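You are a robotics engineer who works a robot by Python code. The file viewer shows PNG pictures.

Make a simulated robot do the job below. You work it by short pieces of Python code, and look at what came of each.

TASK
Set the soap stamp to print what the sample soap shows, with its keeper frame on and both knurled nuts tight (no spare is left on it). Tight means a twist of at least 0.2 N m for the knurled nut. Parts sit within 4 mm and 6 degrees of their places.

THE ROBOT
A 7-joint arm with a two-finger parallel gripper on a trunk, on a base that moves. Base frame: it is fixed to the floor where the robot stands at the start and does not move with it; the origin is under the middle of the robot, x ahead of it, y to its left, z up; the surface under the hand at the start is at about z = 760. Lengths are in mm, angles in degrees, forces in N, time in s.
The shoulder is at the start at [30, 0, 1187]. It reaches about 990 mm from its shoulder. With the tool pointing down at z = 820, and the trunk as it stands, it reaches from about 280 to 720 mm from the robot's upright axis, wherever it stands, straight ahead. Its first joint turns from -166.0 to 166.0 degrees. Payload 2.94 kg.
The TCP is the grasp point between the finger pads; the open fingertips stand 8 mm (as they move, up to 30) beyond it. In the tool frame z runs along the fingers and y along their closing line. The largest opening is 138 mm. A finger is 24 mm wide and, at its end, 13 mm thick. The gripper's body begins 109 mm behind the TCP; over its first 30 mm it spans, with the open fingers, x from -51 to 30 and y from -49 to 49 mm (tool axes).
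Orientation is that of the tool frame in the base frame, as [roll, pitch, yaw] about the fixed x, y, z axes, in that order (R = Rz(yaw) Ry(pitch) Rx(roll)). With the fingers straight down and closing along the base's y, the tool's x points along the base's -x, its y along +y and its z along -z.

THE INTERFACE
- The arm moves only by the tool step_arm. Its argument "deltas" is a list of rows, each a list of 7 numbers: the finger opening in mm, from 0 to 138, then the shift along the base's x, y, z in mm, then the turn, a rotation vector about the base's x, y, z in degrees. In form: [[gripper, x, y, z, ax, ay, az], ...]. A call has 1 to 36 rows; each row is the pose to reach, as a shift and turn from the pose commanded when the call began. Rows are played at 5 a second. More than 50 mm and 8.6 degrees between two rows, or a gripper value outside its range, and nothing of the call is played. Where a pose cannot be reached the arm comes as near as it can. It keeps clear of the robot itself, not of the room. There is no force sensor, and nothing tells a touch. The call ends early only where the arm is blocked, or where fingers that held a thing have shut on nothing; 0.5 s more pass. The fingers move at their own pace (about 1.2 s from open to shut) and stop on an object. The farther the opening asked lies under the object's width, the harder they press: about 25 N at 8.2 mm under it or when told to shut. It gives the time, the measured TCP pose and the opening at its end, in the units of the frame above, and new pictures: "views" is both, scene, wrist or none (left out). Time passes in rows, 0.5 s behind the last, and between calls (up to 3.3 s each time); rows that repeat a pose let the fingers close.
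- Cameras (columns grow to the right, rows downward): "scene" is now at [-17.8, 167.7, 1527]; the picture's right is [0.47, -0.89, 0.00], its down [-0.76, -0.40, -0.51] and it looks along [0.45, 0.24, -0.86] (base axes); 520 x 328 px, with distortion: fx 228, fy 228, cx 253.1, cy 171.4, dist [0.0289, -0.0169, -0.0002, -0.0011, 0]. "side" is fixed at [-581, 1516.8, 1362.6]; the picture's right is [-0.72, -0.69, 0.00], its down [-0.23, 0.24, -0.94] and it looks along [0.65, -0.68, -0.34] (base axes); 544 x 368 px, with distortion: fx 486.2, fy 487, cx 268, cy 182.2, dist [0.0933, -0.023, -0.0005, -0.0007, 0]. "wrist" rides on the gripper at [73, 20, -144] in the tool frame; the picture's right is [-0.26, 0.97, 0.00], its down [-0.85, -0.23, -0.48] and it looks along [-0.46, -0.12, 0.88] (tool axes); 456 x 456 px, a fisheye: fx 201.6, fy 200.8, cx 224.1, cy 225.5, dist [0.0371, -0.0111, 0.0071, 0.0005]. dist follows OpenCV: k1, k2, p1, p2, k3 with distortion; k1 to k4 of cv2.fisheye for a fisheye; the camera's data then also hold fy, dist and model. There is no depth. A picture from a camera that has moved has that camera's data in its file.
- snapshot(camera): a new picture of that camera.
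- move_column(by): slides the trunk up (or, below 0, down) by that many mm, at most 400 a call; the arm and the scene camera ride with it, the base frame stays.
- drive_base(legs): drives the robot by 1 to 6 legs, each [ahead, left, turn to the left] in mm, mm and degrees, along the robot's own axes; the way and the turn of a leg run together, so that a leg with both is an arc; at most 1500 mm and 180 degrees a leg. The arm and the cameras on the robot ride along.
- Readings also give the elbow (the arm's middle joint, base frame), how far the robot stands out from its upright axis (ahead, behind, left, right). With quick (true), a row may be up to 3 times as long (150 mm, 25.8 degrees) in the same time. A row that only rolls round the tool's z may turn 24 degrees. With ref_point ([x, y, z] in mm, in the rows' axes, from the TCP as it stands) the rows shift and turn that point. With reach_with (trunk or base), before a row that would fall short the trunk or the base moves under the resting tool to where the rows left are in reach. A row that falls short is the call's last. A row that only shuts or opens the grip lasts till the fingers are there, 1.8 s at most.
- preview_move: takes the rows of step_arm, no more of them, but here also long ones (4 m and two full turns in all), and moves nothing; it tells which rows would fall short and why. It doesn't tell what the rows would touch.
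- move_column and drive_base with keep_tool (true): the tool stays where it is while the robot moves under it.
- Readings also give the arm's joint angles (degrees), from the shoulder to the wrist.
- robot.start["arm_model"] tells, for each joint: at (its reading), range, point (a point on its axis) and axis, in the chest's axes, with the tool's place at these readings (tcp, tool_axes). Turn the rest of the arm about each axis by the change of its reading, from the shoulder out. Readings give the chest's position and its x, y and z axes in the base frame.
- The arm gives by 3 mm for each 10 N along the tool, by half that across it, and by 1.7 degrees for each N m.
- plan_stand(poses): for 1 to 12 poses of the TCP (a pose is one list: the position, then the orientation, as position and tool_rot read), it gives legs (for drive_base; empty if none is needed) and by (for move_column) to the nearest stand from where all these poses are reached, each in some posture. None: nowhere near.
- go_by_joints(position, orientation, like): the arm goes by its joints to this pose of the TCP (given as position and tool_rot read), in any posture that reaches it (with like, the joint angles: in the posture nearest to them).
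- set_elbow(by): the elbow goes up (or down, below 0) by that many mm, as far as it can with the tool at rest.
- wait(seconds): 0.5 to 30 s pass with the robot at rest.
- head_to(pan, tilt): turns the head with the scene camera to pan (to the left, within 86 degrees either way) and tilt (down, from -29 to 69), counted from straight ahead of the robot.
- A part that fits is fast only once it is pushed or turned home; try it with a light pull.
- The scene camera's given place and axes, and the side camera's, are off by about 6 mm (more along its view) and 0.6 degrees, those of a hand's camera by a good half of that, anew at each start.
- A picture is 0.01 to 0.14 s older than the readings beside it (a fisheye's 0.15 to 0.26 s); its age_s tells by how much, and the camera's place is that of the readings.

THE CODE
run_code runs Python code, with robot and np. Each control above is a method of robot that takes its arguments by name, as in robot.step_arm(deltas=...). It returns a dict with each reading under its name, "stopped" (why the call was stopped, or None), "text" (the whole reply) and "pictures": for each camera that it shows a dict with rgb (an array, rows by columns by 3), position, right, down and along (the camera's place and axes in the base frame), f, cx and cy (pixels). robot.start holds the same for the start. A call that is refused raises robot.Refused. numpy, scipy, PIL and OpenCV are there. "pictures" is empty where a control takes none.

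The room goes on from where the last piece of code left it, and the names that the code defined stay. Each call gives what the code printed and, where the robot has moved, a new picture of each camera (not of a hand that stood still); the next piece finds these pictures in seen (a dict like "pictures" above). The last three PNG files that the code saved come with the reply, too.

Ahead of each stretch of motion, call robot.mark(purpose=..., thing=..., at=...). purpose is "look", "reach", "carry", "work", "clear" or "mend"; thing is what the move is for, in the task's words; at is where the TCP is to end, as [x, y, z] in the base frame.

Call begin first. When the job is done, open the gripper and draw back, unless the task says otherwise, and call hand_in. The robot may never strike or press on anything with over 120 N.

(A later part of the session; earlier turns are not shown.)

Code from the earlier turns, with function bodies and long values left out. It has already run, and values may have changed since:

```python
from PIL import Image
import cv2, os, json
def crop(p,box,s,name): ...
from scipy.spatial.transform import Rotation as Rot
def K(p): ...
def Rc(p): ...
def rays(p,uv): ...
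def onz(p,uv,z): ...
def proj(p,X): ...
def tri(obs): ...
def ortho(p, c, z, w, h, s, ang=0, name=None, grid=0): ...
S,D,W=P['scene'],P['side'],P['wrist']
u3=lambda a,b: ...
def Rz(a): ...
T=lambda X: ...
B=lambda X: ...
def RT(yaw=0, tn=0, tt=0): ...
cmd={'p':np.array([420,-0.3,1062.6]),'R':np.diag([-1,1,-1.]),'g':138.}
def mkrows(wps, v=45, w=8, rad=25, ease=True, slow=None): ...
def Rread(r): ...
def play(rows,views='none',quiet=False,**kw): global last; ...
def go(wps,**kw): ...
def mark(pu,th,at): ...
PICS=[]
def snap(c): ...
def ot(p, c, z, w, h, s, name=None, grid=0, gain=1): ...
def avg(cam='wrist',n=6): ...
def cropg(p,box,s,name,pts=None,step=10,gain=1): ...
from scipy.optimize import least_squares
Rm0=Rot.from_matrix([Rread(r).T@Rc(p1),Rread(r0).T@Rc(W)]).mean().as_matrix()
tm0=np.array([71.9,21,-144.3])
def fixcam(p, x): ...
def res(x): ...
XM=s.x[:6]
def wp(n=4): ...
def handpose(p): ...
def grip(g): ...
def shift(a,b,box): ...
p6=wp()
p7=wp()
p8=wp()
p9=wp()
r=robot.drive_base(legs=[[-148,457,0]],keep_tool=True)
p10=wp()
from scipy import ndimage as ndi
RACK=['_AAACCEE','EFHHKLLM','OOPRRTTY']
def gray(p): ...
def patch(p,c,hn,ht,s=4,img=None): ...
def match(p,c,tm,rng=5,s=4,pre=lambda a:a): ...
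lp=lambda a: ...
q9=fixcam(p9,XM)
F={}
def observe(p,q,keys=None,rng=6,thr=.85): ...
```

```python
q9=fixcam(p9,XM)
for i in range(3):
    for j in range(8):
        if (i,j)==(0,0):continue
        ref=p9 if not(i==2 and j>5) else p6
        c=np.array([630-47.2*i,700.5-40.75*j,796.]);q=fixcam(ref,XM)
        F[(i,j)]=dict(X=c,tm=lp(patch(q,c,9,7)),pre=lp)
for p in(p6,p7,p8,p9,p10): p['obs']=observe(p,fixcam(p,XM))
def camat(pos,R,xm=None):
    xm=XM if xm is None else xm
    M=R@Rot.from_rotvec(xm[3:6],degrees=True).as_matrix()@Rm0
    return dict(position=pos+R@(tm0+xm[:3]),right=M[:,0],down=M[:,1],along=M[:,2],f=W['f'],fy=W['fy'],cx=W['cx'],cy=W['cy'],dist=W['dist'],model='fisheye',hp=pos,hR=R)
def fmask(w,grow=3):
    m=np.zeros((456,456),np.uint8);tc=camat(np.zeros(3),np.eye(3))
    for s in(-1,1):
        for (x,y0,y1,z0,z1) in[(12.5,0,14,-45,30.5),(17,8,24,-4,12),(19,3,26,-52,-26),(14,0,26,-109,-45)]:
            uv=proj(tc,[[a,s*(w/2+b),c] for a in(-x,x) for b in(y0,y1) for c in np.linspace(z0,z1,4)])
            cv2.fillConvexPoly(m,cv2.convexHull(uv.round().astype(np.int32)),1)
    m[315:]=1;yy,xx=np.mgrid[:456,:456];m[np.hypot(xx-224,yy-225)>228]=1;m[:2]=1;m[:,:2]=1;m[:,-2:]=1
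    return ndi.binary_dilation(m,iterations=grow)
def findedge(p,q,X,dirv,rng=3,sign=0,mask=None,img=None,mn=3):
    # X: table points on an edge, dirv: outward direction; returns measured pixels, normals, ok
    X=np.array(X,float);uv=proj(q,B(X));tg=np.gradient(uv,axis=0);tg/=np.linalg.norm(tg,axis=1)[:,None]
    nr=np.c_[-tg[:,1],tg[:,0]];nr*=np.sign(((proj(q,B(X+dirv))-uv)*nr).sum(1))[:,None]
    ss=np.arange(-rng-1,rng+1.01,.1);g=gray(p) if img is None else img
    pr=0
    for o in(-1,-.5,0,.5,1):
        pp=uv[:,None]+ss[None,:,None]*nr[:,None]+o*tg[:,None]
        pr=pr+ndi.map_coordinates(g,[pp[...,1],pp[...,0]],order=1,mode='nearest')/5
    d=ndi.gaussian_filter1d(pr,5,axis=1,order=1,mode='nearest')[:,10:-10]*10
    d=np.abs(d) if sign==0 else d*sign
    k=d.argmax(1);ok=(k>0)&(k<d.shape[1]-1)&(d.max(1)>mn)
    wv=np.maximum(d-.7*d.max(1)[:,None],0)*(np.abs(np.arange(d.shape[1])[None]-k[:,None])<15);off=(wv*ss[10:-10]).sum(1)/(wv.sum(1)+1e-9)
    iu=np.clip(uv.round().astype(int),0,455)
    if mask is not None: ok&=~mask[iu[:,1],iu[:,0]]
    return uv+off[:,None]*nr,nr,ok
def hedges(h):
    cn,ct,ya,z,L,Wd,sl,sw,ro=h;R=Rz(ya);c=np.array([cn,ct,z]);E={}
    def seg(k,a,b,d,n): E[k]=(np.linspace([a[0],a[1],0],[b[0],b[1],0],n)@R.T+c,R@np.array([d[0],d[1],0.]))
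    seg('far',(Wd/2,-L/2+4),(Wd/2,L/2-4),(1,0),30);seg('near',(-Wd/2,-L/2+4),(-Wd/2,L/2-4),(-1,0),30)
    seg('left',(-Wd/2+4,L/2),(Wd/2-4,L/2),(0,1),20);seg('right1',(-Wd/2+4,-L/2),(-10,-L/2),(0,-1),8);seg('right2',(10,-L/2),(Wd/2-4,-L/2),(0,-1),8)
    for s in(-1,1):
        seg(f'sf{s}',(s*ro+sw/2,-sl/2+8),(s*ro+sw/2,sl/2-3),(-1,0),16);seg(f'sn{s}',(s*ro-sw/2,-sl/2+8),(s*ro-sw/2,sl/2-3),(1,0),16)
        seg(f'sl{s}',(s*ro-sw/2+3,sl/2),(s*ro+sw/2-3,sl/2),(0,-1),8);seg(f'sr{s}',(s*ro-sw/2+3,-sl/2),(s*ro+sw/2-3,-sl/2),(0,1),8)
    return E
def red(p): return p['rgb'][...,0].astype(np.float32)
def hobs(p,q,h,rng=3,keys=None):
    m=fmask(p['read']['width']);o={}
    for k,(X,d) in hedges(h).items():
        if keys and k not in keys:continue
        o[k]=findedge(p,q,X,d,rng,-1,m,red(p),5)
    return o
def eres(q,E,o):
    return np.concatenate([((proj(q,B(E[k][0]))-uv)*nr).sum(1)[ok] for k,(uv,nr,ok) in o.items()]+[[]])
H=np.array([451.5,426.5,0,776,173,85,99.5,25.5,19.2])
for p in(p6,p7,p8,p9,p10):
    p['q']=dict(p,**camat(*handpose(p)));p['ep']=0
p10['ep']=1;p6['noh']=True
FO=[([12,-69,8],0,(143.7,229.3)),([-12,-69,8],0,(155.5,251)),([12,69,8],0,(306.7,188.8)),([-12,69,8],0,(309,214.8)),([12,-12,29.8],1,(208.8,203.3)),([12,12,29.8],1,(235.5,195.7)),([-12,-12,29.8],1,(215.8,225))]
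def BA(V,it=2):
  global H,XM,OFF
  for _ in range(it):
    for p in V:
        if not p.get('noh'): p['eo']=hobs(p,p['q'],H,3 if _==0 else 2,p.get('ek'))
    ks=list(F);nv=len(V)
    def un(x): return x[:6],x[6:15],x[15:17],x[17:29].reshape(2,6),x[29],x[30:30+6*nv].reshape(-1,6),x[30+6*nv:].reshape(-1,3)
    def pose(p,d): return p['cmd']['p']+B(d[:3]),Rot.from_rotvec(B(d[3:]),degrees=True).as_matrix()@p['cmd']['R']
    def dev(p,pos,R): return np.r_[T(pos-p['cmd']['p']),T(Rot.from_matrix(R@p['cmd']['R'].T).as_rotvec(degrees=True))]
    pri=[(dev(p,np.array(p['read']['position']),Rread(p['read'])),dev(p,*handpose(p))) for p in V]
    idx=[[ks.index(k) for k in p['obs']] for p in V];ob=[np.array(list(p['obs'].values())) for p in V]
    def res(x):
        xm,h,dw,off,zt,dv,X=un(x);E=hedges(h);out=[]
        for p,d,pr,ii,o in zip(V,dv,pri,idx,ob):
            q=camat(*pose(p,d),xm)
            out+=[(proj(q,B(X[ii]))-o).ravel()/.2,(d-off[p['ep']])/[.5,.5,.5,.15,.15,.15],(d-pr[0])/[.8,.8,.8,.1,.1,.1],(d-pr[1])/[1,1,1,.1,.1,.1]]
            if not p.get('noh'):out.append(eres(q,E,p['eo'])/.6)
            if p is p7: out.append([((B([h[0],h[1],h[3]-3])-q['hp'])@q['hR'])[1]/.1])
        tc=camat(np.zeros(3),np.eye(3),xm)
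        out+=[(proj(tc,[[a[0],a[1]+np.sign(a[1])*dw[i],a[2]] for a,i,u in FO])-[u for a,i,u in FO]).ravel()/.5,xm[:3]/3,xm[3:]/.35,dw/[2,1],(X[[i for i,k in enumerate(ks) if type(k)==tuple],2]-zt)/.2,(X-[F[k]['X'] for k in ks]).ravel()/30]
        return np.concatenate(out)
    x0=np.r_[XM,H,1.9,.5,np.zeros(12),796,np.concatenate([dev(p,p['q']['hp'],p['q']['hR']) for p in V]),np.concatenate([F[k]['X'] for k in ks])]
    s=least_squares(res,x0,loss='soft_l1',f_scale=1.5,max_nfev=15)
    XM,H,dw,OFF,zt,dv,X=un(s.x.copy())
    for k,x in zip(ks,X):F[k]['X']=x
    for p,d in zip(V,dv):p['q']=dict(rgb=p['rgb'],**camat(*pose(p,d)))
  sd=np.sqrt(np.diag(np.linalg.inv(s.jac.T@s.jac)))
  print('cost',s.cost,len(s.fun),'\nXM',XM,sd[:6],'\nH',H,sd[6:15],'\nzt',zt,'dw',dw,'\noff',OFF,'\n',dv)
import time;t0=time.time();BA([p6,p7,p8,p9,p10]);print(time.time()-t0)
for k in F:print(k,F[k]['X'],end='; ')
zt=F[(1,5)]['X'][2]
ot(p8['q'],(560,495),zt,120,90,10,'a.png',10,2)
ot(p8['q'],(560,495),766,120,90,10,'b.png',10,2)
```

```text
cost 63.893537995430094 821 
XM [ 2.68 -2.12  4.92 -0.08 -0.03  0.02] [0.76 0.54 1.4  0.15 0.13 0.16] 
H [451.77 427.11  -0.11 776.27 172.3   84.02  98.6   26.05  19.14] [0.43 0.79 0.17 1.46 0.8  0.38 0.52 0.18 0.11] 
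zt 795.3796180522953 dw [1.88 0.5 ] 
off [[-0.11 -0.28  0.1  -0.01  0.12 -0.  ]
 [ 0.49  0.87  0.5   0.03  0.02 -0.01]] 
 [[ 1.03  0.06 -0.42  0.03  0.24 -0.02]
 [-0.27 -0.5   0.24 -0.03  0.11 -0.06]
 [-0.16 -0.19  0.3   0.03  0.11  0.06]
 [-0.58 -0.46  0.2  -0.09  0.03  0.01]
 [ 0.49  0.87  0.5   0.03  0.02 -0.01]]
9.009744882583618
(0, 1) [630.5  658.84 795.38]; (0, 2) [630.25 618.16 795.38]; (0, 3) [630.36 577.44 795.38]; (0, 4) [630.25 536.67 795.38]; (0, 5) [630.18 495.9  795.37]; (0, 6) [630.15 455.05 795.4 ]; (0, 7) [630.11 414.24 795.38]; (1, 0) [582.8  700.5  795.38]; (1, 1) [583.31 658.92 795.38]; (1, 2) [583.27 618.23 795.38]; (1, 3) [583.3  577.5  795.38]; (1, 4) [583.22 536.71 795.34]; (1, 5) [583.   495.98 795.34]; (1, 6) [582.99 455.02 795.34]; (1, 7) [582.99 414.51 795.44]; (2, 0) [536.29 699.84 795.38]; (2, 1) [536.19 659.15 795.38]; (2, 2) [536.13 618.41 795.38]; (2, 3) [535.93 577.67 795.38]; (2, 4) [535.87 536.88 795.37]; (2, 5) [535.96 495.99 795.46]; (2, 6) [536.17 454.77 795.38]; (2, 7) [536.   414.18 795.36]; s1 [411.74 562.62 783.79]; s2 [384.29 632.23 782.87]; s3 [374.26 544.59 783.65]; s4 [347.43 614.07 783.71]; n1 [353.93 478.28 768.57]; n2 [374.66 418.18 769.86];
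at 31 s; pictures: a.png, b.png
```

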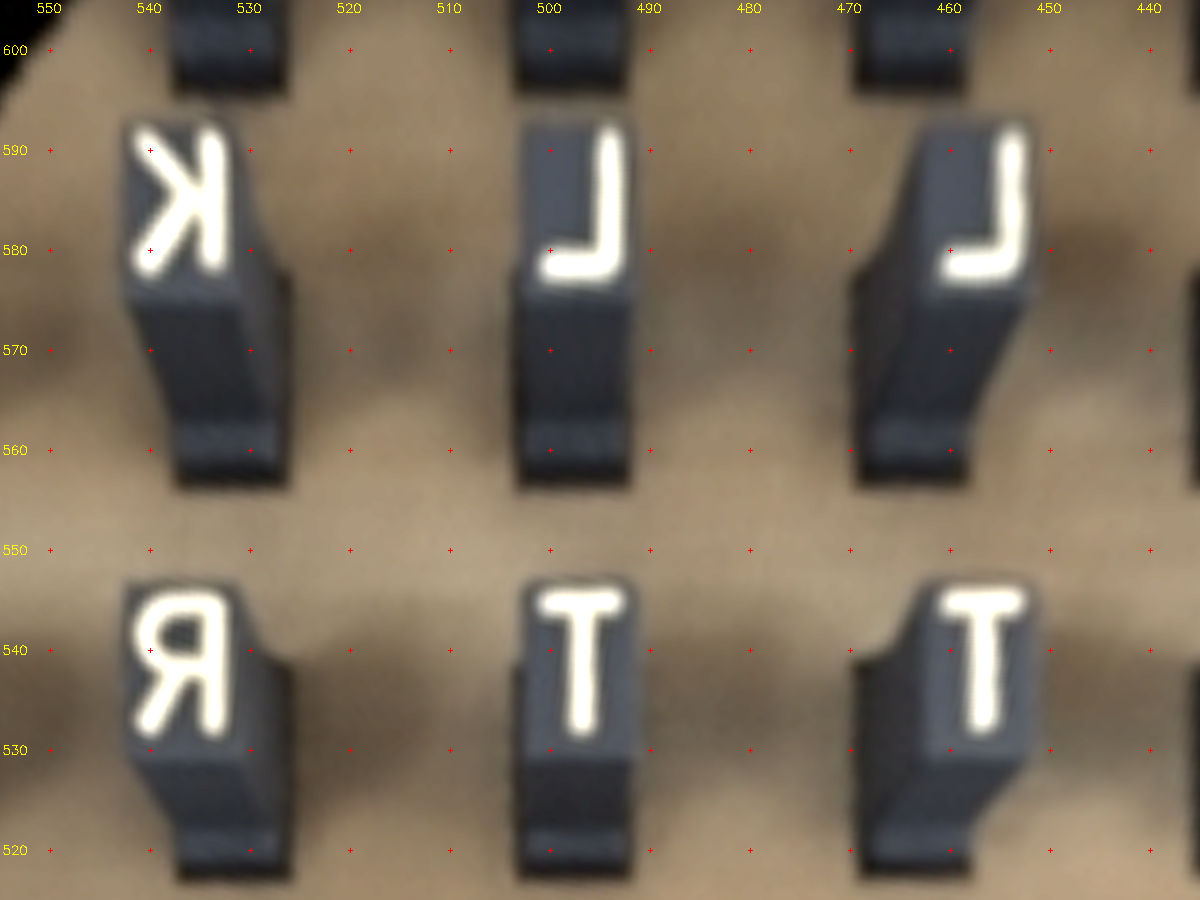

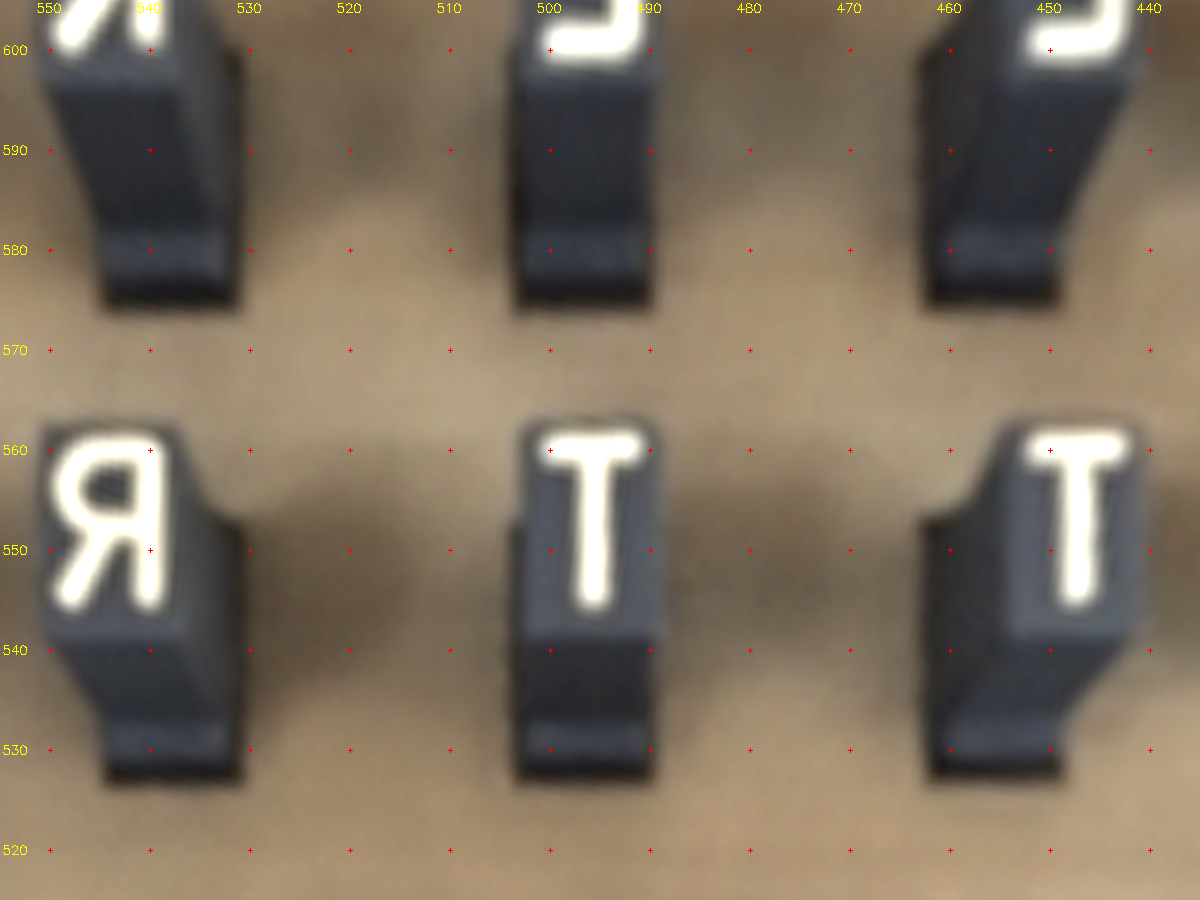

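```python
def prof(q,a,b,z,n=None,img=None):
    n=n or int(np.linalg.norm(np.array(b)-a)*2)+1
    X=np.linspace([*a,z],[*b,z],n);uv=proj(q,B(X))
    return X,ndi.map_coordinates(gray(q) if img is None else img,[uv[:,1],uv[:,0]],order=3)
q=p8['q']
for n,z in[(528.5,767),(531,767),(536,767),(537,795),(531,795)]:
    X,v=prof(q,(n,507),(n,486),z);print(n,z,v.round().astype(int))
for n in(430,470):
    X,v=prof(q,(n,482),(n,470),776.3);print('L',v.round().astype(int))
X,v=prof(q,(435,388),(435,372),776.3);print('R',v.round().astype(int))
X,v=prof(q,(414,455),(488,455),776.3);print('N',v.round().astype(int))
a=np.clip(p8['rgb'][40:180,270:345]*2.0,0,255).astype(np.uint8);Image.fromarray(a).resize((750,1400),Image.NEAREST).save('a.png')
ot(p6['q'],(380,590),783.5,150,130,8,'b.png',10,1.3)
```

```text
528.5 767 [61 60 60 59 58 52 43 33 25 21 20 20 20 21 20 20 19 20 20 20 19 18 19 19 20 20 20 20 20 20 21 22 24 26 32 42 53 61 65 67 67 67 68]
531 767 [57 56 56 55 54 51 42 31 25 26 30 33 34 35 35 34 33 33 32 32 32 31 31 31 31 31 31 31 31 32 33 34 34 33 33 40 50 55 57 59 60 60 62]
536 767 [52 52 51 50 48 43 34 26 22 22 23 23 22 22 22 22 21 21 20 21 22 22 22 22 22 22 22 22 21 21 22 22 23 27 32 37 41 46 49 51 52 53 54]
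537 795 [ 61  60  60  60  59  56  46  34  29  33  39  43  43  42  43  42  44  58  86 120 145 147 126  90  57  42  42  44  45  46  47  48  48  47  46  46  47  47  48
  49  49  49  49]
531 795 [51 50 49 49 48 46 39 31 30 35 41 44 44 44 44 43 43 44 47 51 53 53 49 45 43 43 44 44 43 44 45 46 47 46 45 45 46 47 48 49 49 49 49]
L [ 90  90  89  89  89  90  95 104 112 112 100  82  67  59  58  59  60  61  63  64  66  67  68  70  71]
L [ 90  91  91  91  90  91  99 114 131 135 120  97  78  71  71  73  75  76  77  79  79  80  82  84  85]
R [102 100  97  92  86  78  69  61  55  50  48  46  46  45  44  44  45  49  57  71  88 107 127 144 159 170 177 182 183 184 184 184 184]
N [107 107 108 109 109 109 110 110 107 100  88  71  52  37  26  22  25  32  41  51  59  63  65  66  67  68  70  70  70  71  73  74  75  75  75  76  76  76  75
  75  74  74  73  72  71  71  70  69  67  66  65  64  63  61  60  58  57  56  55  55  58  65  77  86  93  95  96  96  96  97  97  97  98  99  99 100 101 102
 103 104 105 105 106 106 106 105  99  87  70  56  49  54  64  73  78  80  82  83  84  85  86  87  88  90  90  90  90  91  91  91  90  89  88  87  86  85  83
  81  79  78  76  74  72  70  68  66  64  62  60  58  56  54  53  52  51  49  47  46  51  60  71  78  83  84  83  83  84  84  84]
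at 31 s; pictures: a.png, b.png
```

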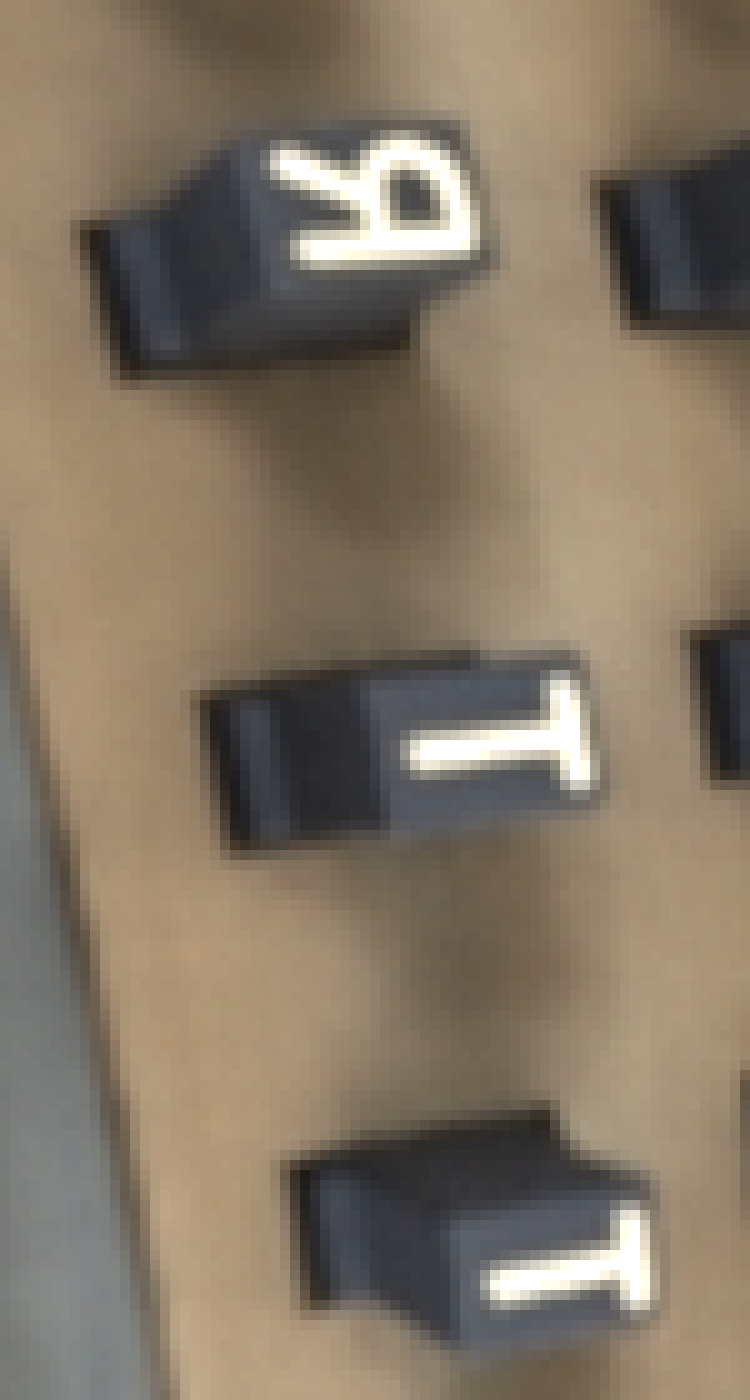

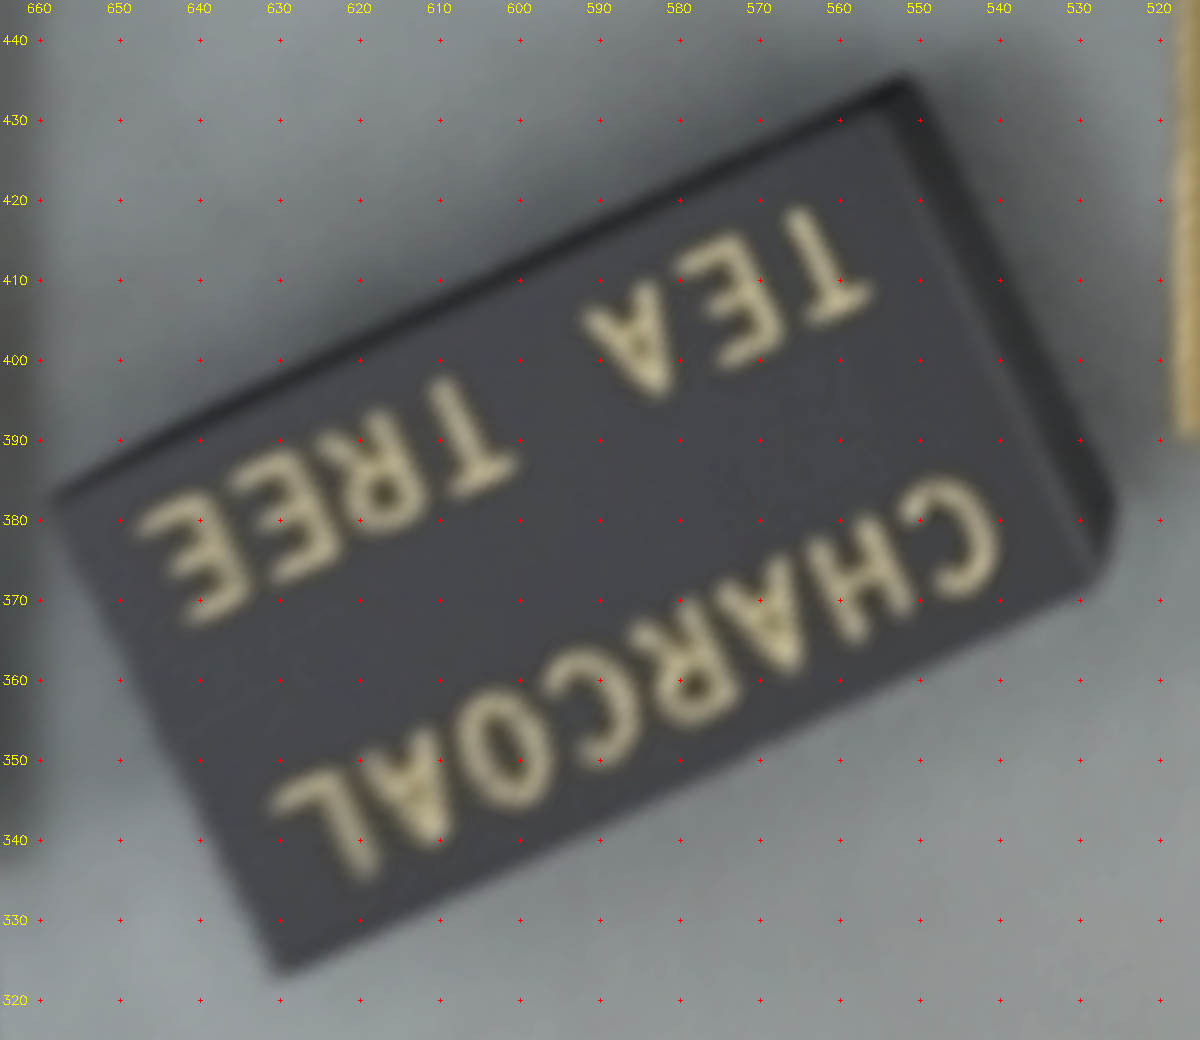

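```python
ZT=795.4
def lbox(q,c):
    a=patch(q,c,10,8,8);m=a>(np.percentile(a,97)*.6+.4*np.percentile(a,30))
    ii=np.where(m.any(1))[0];jj=np.where(m.any(0))[0]
    return np.array([c[0]+10-(ii[0]+ii[-1])/16,c[1]+8-(jj[0]+jj[-1])/16,(ii[-1]-ii[0])/8,(jj[-1]-jj[0])/8])
for i in range(3):
    for j in range(8):
        c=np.array([630.7-46*i,697-40*j,ZT])
        if (i,j)==(0,0):continue
        ps=[p for p in(p8,p6,p9) if (i,j) in p['obs']]
        print(RACK[i][j],[ (lbox(p['q'],c)-[c[0],c[1],0,0]).round(1).tolist() for p in ps])
        ref=p6 if (i,j) in p6['obs'] else p9
        F[(i,j)]=dict(X=c,tm=lp(patch(ref['q'],c,9,6)),pre=lp)
for p in(p6,p7,p8,p9,p10): p['obs']=observe(p,p['q'],rng=3)
def locate(p,useH=True,ek=None,verbose=True):
    # hand pose from the picture
    def pose(d): return p['cmd']['p']+B(d[:3]),Rot.from_rotvec(B(d[3:]),degrees=True).as_matrix()@p['cmd']['R']
    def dev(pos,R): return np.r_[T(pos-p['cmd']['p']),T(Rot.from_matrix(R@p['cmd']['R'].T).as_rotvec(degrees=True))]
    pr=(dev(np.array(p['read']['position']),Rread(p['read']))+dev(*handpose(p)))/2;d=pr.copy();E=hedges(H);p['ep']=1;p['ek']=ek
    m=fmask(p['read']['width'],4)
    for it in range(2):
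        q=dict(rgb=p['rgb'],gray=gray(p),**camat(*pose(d)))
        o={k:v for k,v in observe(p,q,rng=3).items() if not m[int(v[1]),int(v[0])]};eo=hobs(p,q,H,3-it,ek) if useH else {}
        X=B(np.array([F[k]['X'] for k in o]).reshape(-1,3));u=np.array(list(o.values())).reshape(-1,2)
        def res(d):
            q=camat(*pose(d));return np.r_[(proj(q,X)-u).ravel()/.2,eres(q,E,eo)/.5,(d-pr)/[.7,.7,.7,.08,.08,.08]]
        s=least_squares(res,d,loss='soft_l1',f_scale=1.5);d=s.x
    p['q']=dict(rgb=p['rgb'],gray=gray(p),**camat(*pose(d)));p['obs']=o;p['d']=d
    if verbose:print(' loc dev',d,'read',pr[:3],'n',len(o),len(s.fun),'rms %.2f'%np.sqrt(np.mean(s.fun**2)))
    return p['q']
cmd['p']=p10['q']['hp'].copy();cmd['R']=p10['q']['hR'].copy();p10['cmd']=dict(cmd)
GX=7.5;ZG=814.5
c=F[(1,5)]['X'];tg=(c[0],c[1]-GX,ZG)
mark('reach','type L',tg)
r=go([((tg[0],tg[1],850),RT(90),27),(tg,None,27)],v=[40,16],rad=15)
pA=wp();q=locate(pA)
ot(q,(c[0],c[1]),ZT,120,90,8,'a.png',10,1.6)
```

```text
A [[0.4, 1.1, 12.8, 8.8]]
A [[0.4, 0.8, 13.4, 8.8]]
A [[0.4, 0.6, 12.8, 8.6]]
C [[0.3, -0.1, 15.1, 8.8], [0.4, 0.0, 15.2, 9.0]]
C [[0.5, -0.4, 15.5, 8.2], [0.4, -0.2, 15.1, 8.5], [0.7, -0.4, 15.6, 9.0]]
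E [[0.8, -0.8, 16.0, 8.1], [0.2, -0.9, 14.9, 8.0]]
E [[0.8, -0.6, 16.1, 8.5], [0.6, -1.2, 15.5, 7.6], [0.8, -0.6, 16.2, 8.2]]
E []
F [[0.6, 0.6, 13.8, 8.1]]
H [[0.0, 0.6, 12.8, 9.5]]
H [[0.0, 0.4, 12.8, 9.2], [-0.2, 0.4, 12.5, 9.4]]
K [[0.0, -0.1, 13.5, 8.5], [0.0, -0.1, 13.2, 8.5], [-0.2, -0.1, 13.4, 8.8]]
L [[-0.4, -0.2, 14.4, 7.6], [-0.5, -0.5, 14.5, 7.8], [-0.6, -0.6, 14.2, 8.2]]
L [[-0.6, -0.4, 14.2, 7.9], [-0.4, -0.6, 14.6, 8.4], [-0.8, -0.4, 14.1, 9.1]]
M [[0.9, -0.2, 12.2, 9.5], [0.7, -0.4, 11.6, 10.0], [0.5, -0.4, 10.2, 10.0]]
O [[-1.1, 1.0, 14.1, 10.5]]
O [[-0.9, 0.5, 14.5, 10.0]]
P [[-0.1, 0.3, 13.4, 9.4]]
R [[-0.2, 0.1, 13.6, 9.0], [0.0, 0.0, 13.5, 9.0]]
R [[-0.1, -0.1, 13.6, 8.6], [0.2, 0.0, 13.6, 9.0], [0.1, -0.3, 13.4, 9.1]]
T [[0.2, -0.1, 14.0, 7.5], [0.3, -0.1, 13.9, 7.8], [0.7, 0.2, 13.4, 7.2]]
T [[0.4, -0.3, 13.9, 7.4], [0.5, -0.4, 14.2, 8.0]]
Y [[0.1, -0.8, 13.0, 8.6], [-1.0, -2.4, 14.8, 11.2]]
t 32.4 cmd [584.7 489.5 814.5] err [ 1.15 -0.48 -1.5 ] rot [-0.  -0.1 -0.2] w 27.1 J [-27.7, 56.7, -7.8, 89.9, 11.7, 34.2, 83.9]
 loc dev [ 1.48 -0.62 -1.11  0.16  0.02 -0.14] read [ 0.49 -0.05 -1.25] n 19 151 rms 0.58
at 32 s; pictures: scene, wrist, side, a.png
```

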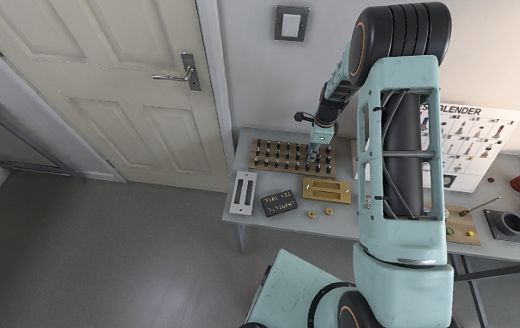

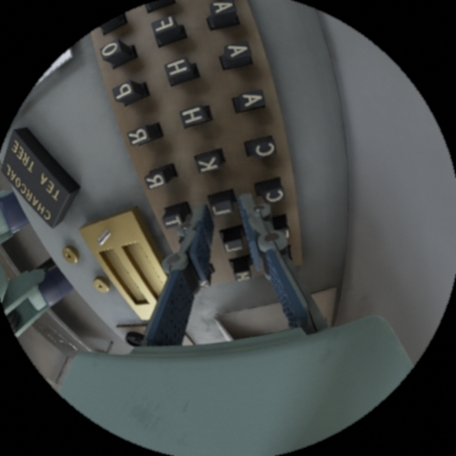

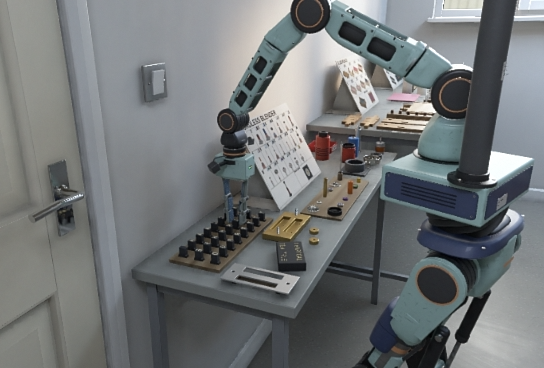

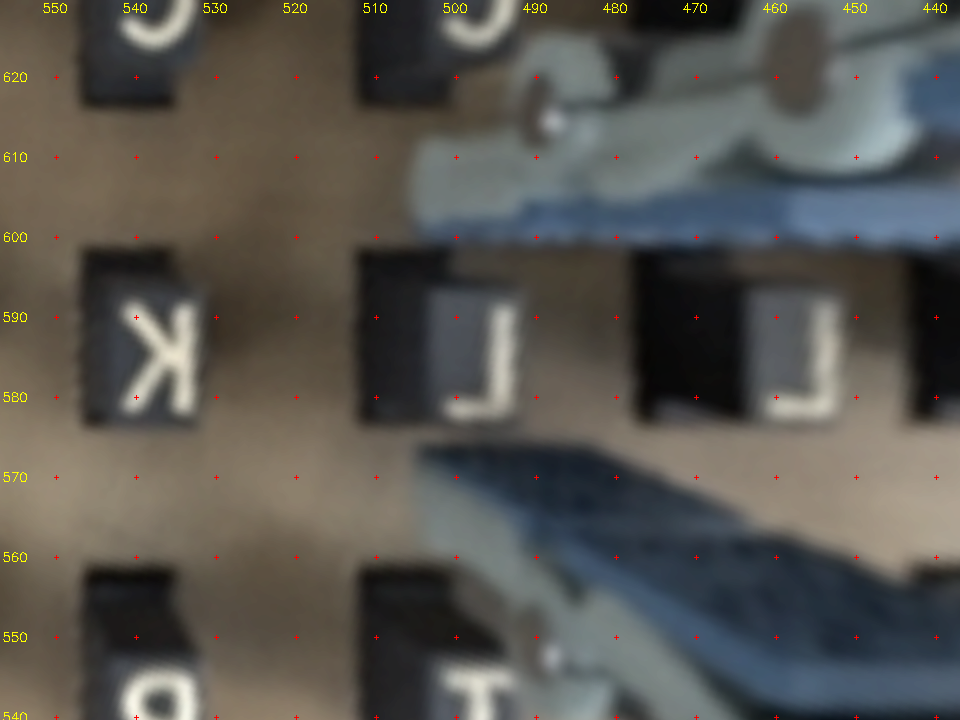

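```python
BA([p6,p7,p8,p9,p10,pA])
ZT=F[(1,5)]['X'][2]
for k in F:print(k,F[k]['X'],end='; ')
q=pA['q'];print('\n',T(q['hp']))
for k in[(1,5),(1,6),(1,4),(1,3),(1,2),(2,3),(0,3)]:print(k,lbox(q,F[k]['X']))
ot(q,(585,497),ZT-1,70,50,16,'a.png',5,1.8)
```

```text
cost 80.36283511547455 983 
XM [ 2.46 -2.24  5.28 -0.05 -0.01 -0.05] [0.71 0.42 1.37 0.11 0.1  0.14] 
H [451.86 427.49  -0.01 776.84 171.35  83.62  98.08  25.85  19.05] [0.39 0.76 0.15 1.4  0.61 0.3  0.41 0.15 0.09] 
zt 795.6549319838641 dw [1.7  0.48] 
off [[-0.09 -0.17  0.06 -0.02  0.12  0.  ]
 [ 0.36 -0.29 -0.67  0.06  0.   -0.06]] 
 [[ 1.08  0.19 -0.53  0.02  0.25 -0.01]
 [-0.2  -0.34  0.34 -0.03  0.1  -0.05]
 [-0.1  -0.05  0.4   0.03  0.1   0.07]
 [-0.78 -0.47 -0.05 -0.1   0.03  0.01]
 [-0.17 -0.07 -0.29  0.    0.01 -0.  ]
 [ 0.9  -0.5  -1.05  0.11 -0.   -0.13]]
(0, 1) [629.78 656.64 795.66]; (0, 2) [629.62 616.8  795.67]; (0, 3) [629.85 576.97 795.66]; (0, 4) [629.91 537.09 795.64]; (0, 5) [629.94 497.18 795.65]; (0, 6) [629.91 457.45 795.68]; (0, 7) [630.   417.6  795.64]; (1, 0) [584.7  697.   795.65]; (1, 1) [583.84 656.45 795.68]; (1, 2) [583.96 616.64 795.66]; (1, 3) [583.98 576.89 795.67]; (1, 4) [584.16 537.01 795.54]; (1, 5) [584.17 497.19 795.62]; (1, 6) [584.18 457.32 795.64]; (1, 7) [584.09 417.56 795.76]; (2, 0) [538.06 696.33 795.66]; (2, 1) [538.09 656.49 795.67]; (2, 2) [538.17 616.6  795.65]; (2, 3) [538.2  576.79 795.65]; (2, 4) [538.25 536.9  795.65]; (2, 5) [538.38 497.07 795.68]; (2, 6) [538.37 457.29 795.65]; (2, 7) [538.4  417.5  795.64]; s1 [411.7  562.36 784.01]; s2 [384.45 631.45 783.65]; s3 [374.13 544.38 783.46]; s4 [347.25 613.67 783.53]; n1 [354.19 478.24 768.91]; n2 [374.65 418.03 769.58]; 
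 [585.6  489.   813.45]
(1, 5) [583.8  496.87  13.5    7.88]
(1, 6) [582.24 455.25  16.12  11.88]
(1, 4) [584.22 536.95  12.88   8.38]
(1, 3) [583.92 577.32  12.88   8.62]
(1, 2) [583.83 617.27  12.75   9.  ]
(2, 3) [537.83 576.92  13.5    8.75]
(0, 3) [630.22 577.47  13.     8.5 ]
at 32 s; pictures: a.png
```

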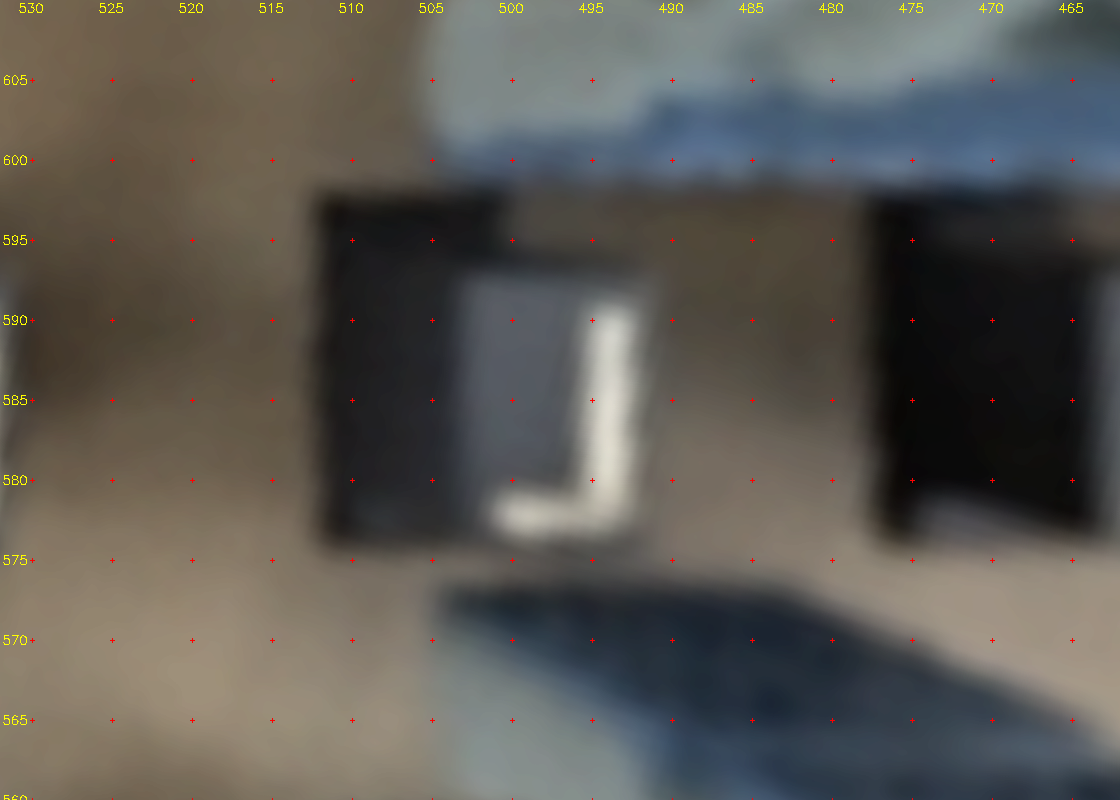

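```python
d=B((-1.3,0,0))
r=play([[22,*d,0,0,0],[13,*d,0,0,0]])
pB=wp();q=locate(pB)
HELD=F.pop((1,5));USED={(1,5):HELD}
def inhand(p,f,c0=(7.5,0,18.5)):
    # letter's place in the hand, for an upright hand at yaw 90
    q=dict(rgb=p['rgb'],gray=gray(p),**camat(np.zeros(3),RT(90)))
    X,cc=match(q,np.array([c0[1],c0[0],-c0[2]]),f['tm'][8:-8],4,pre=lp);return X,cc,q
hz=q['hp'][2]-ZT;print(hz,inhand(pB,HELD,(7.5,0,hz))[:2])
mark('carry','type L',(470.9,462,817))
c=T(cmd['p'])
r=go([((c[0],c[1],862),None,None),((470.9,459,862),None,None),((470.9,459,835),None,None)],v=[22,40,16],rad=10)
pC=wp();q=locate(pC)
X,cc,qh=inhand(pC,HELD,(7.5,0,hz));print(X,cc)
ot(q,(460,455),H[3],120,90,10,'a.png',10,1.5)
ot(qh,(0,10),-hz-1,70,50,16,'b.png',5,2)
crop(avg('side'),(220,190,320,270),10,'c.png')
```

```text
t 33.1 cmd [583.4 489.5 814.5] err [ 0.72 -1.12 -0.9 ] rot [-0.  -0.1 -0.2] w 18.2 J [-27.7, 56.4, -7.8, 90.7, 11.7, 33.7, 83.8]
 loc dev [-0.16 -0.38 -1.44  0.1  -0.1  -0.14] read [-0.32 -1.23 -1.2 ] n 17 158 rms 0.48
17.43321653714031 (array([  1.64,   7.96, -17.43]), np.float32(0.49518707))
t 35.4 cmd [470.9 459.  835. ] err [-0.37  0.18 -0.4 ] rot [-0.  -0.1 -0.2] w 18.2 J [-24.3, 43.8, -6.5, 116.3, 12.8, 20.5, 77.8]
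 loc dev [-0.82  0.46 -0.46  0.09  0.01 -0.09] read [-1.02  0.3  -0.56] n 21 118 rms 0.48
None 0
at 35 s; pictures: scene, wrist, side, a.png, b.png, c.png
```

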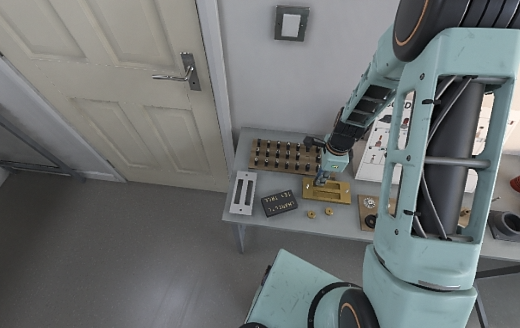

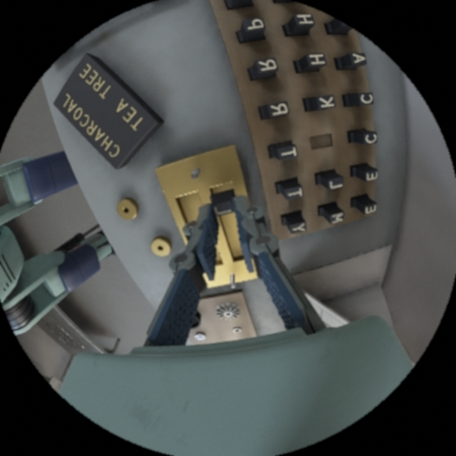

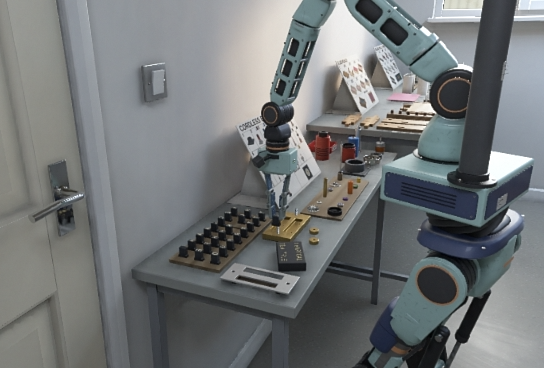

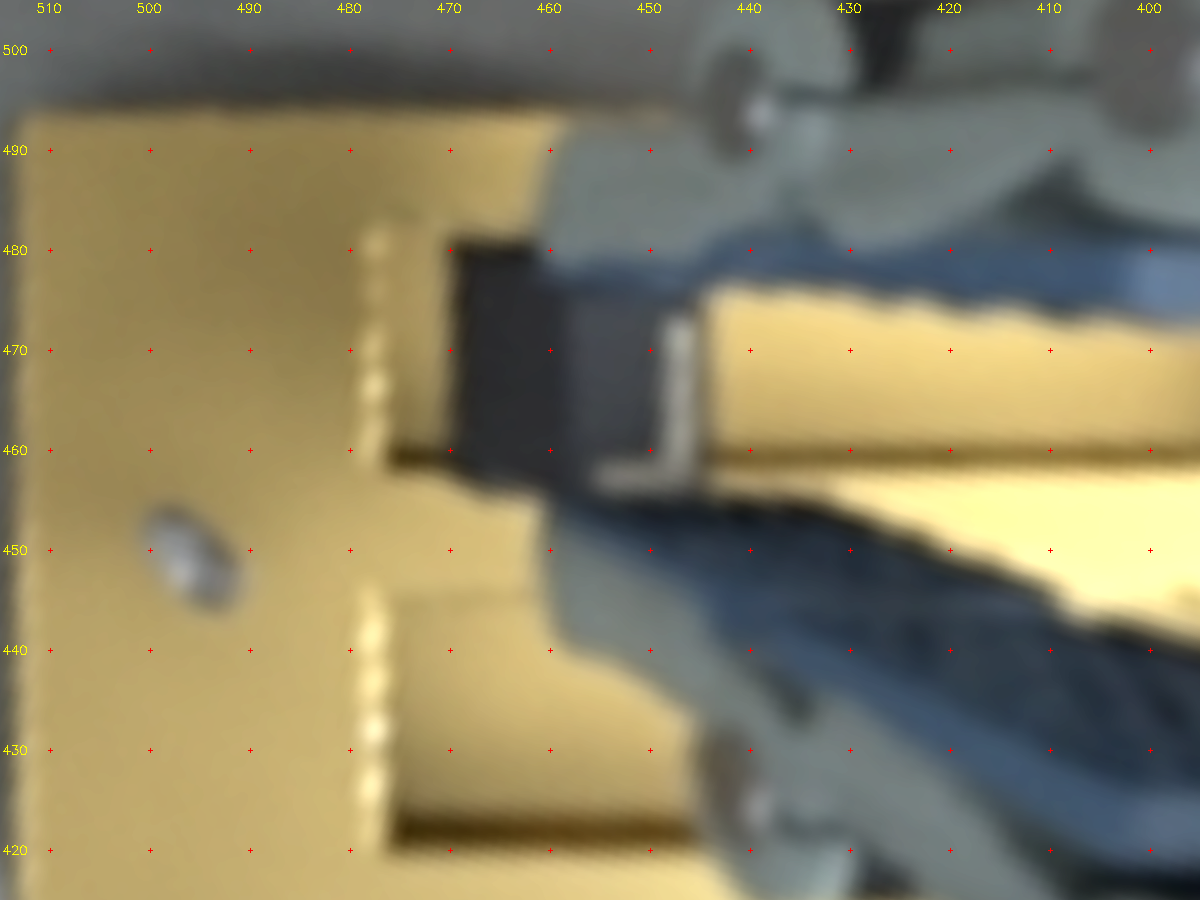

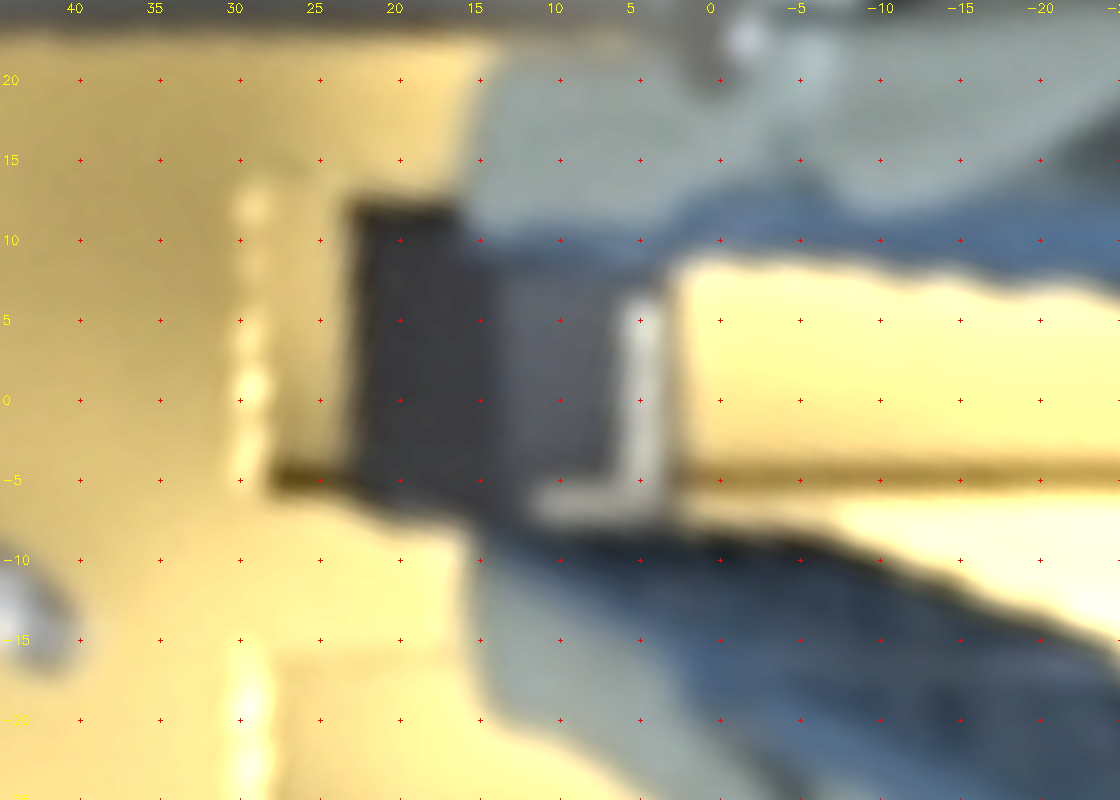

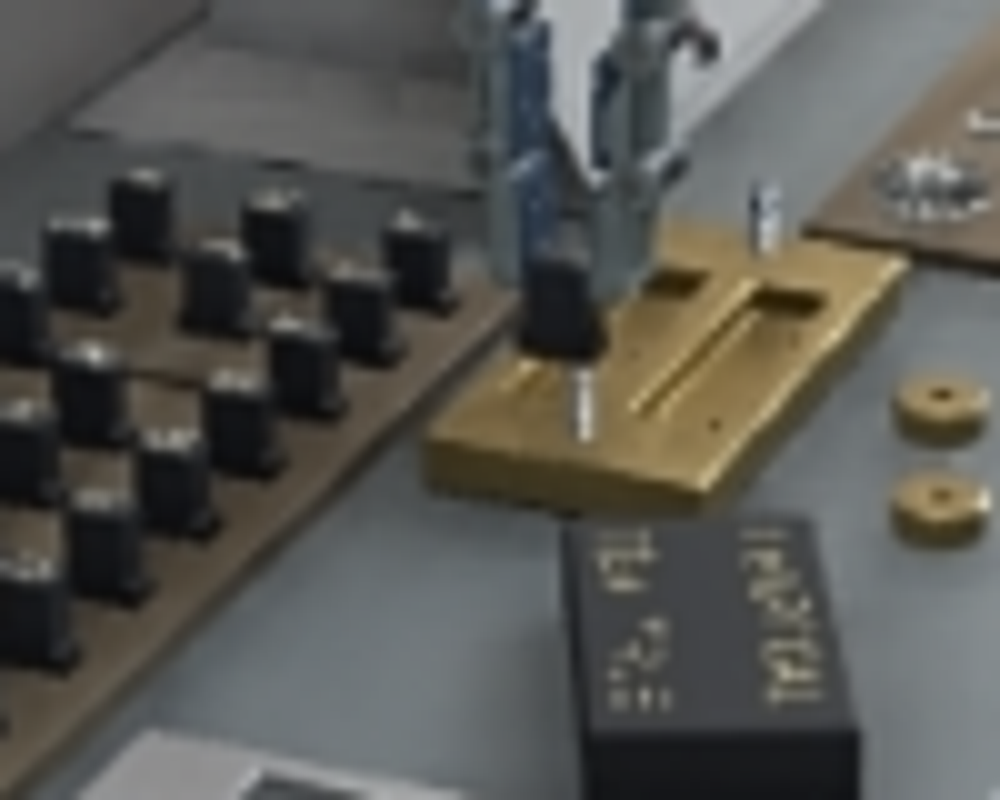

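```python
def path(pts,g=None,R=None):
    rv=[0,0,0] if R is None else Rot.from_matrix(R@cmd['R'].T).as_rotvec(degrees=True)
    return play([[cmd['g'] if g is None else g,*(B(p)-cmd['p']),*rv] for p in pts])
r=path([(471.7,460,831),(471.7,460,826),(471.7,460.5,821),(471.7,462.2,818),(471.7,462.2,815.5)])
pD=wp();q=locate(pD);print(T(q['hp']))
X,cc,qh=inhand(pD,HELD,(7.5,0,hz))
ot(q,(460,455),H[3],120,90,10,'a.png',10,1.5)
ot(qh,(0,10),-hz-1,70,50,16,'b.png',5,2)
```

```text
t 36.8 cmd [471.7 462.2 815.5] err [-0.06 -0.02  0.  ] rot [ 0.   0.  -0.2] w 18.2 J [-24.3, 46.8, -5.9, 115.2, 13.4, 18.7, 77.7]
 loc dev [-0.69  0.56 -0.34  0.14 -0.04 -0.1 ] read [-0.32  0.41  0.07] n 19 110 rms 0.44
[471.01 462.76 815.16]
at 37 s; pictures: scene, wrist, side, a.png, b.png
```

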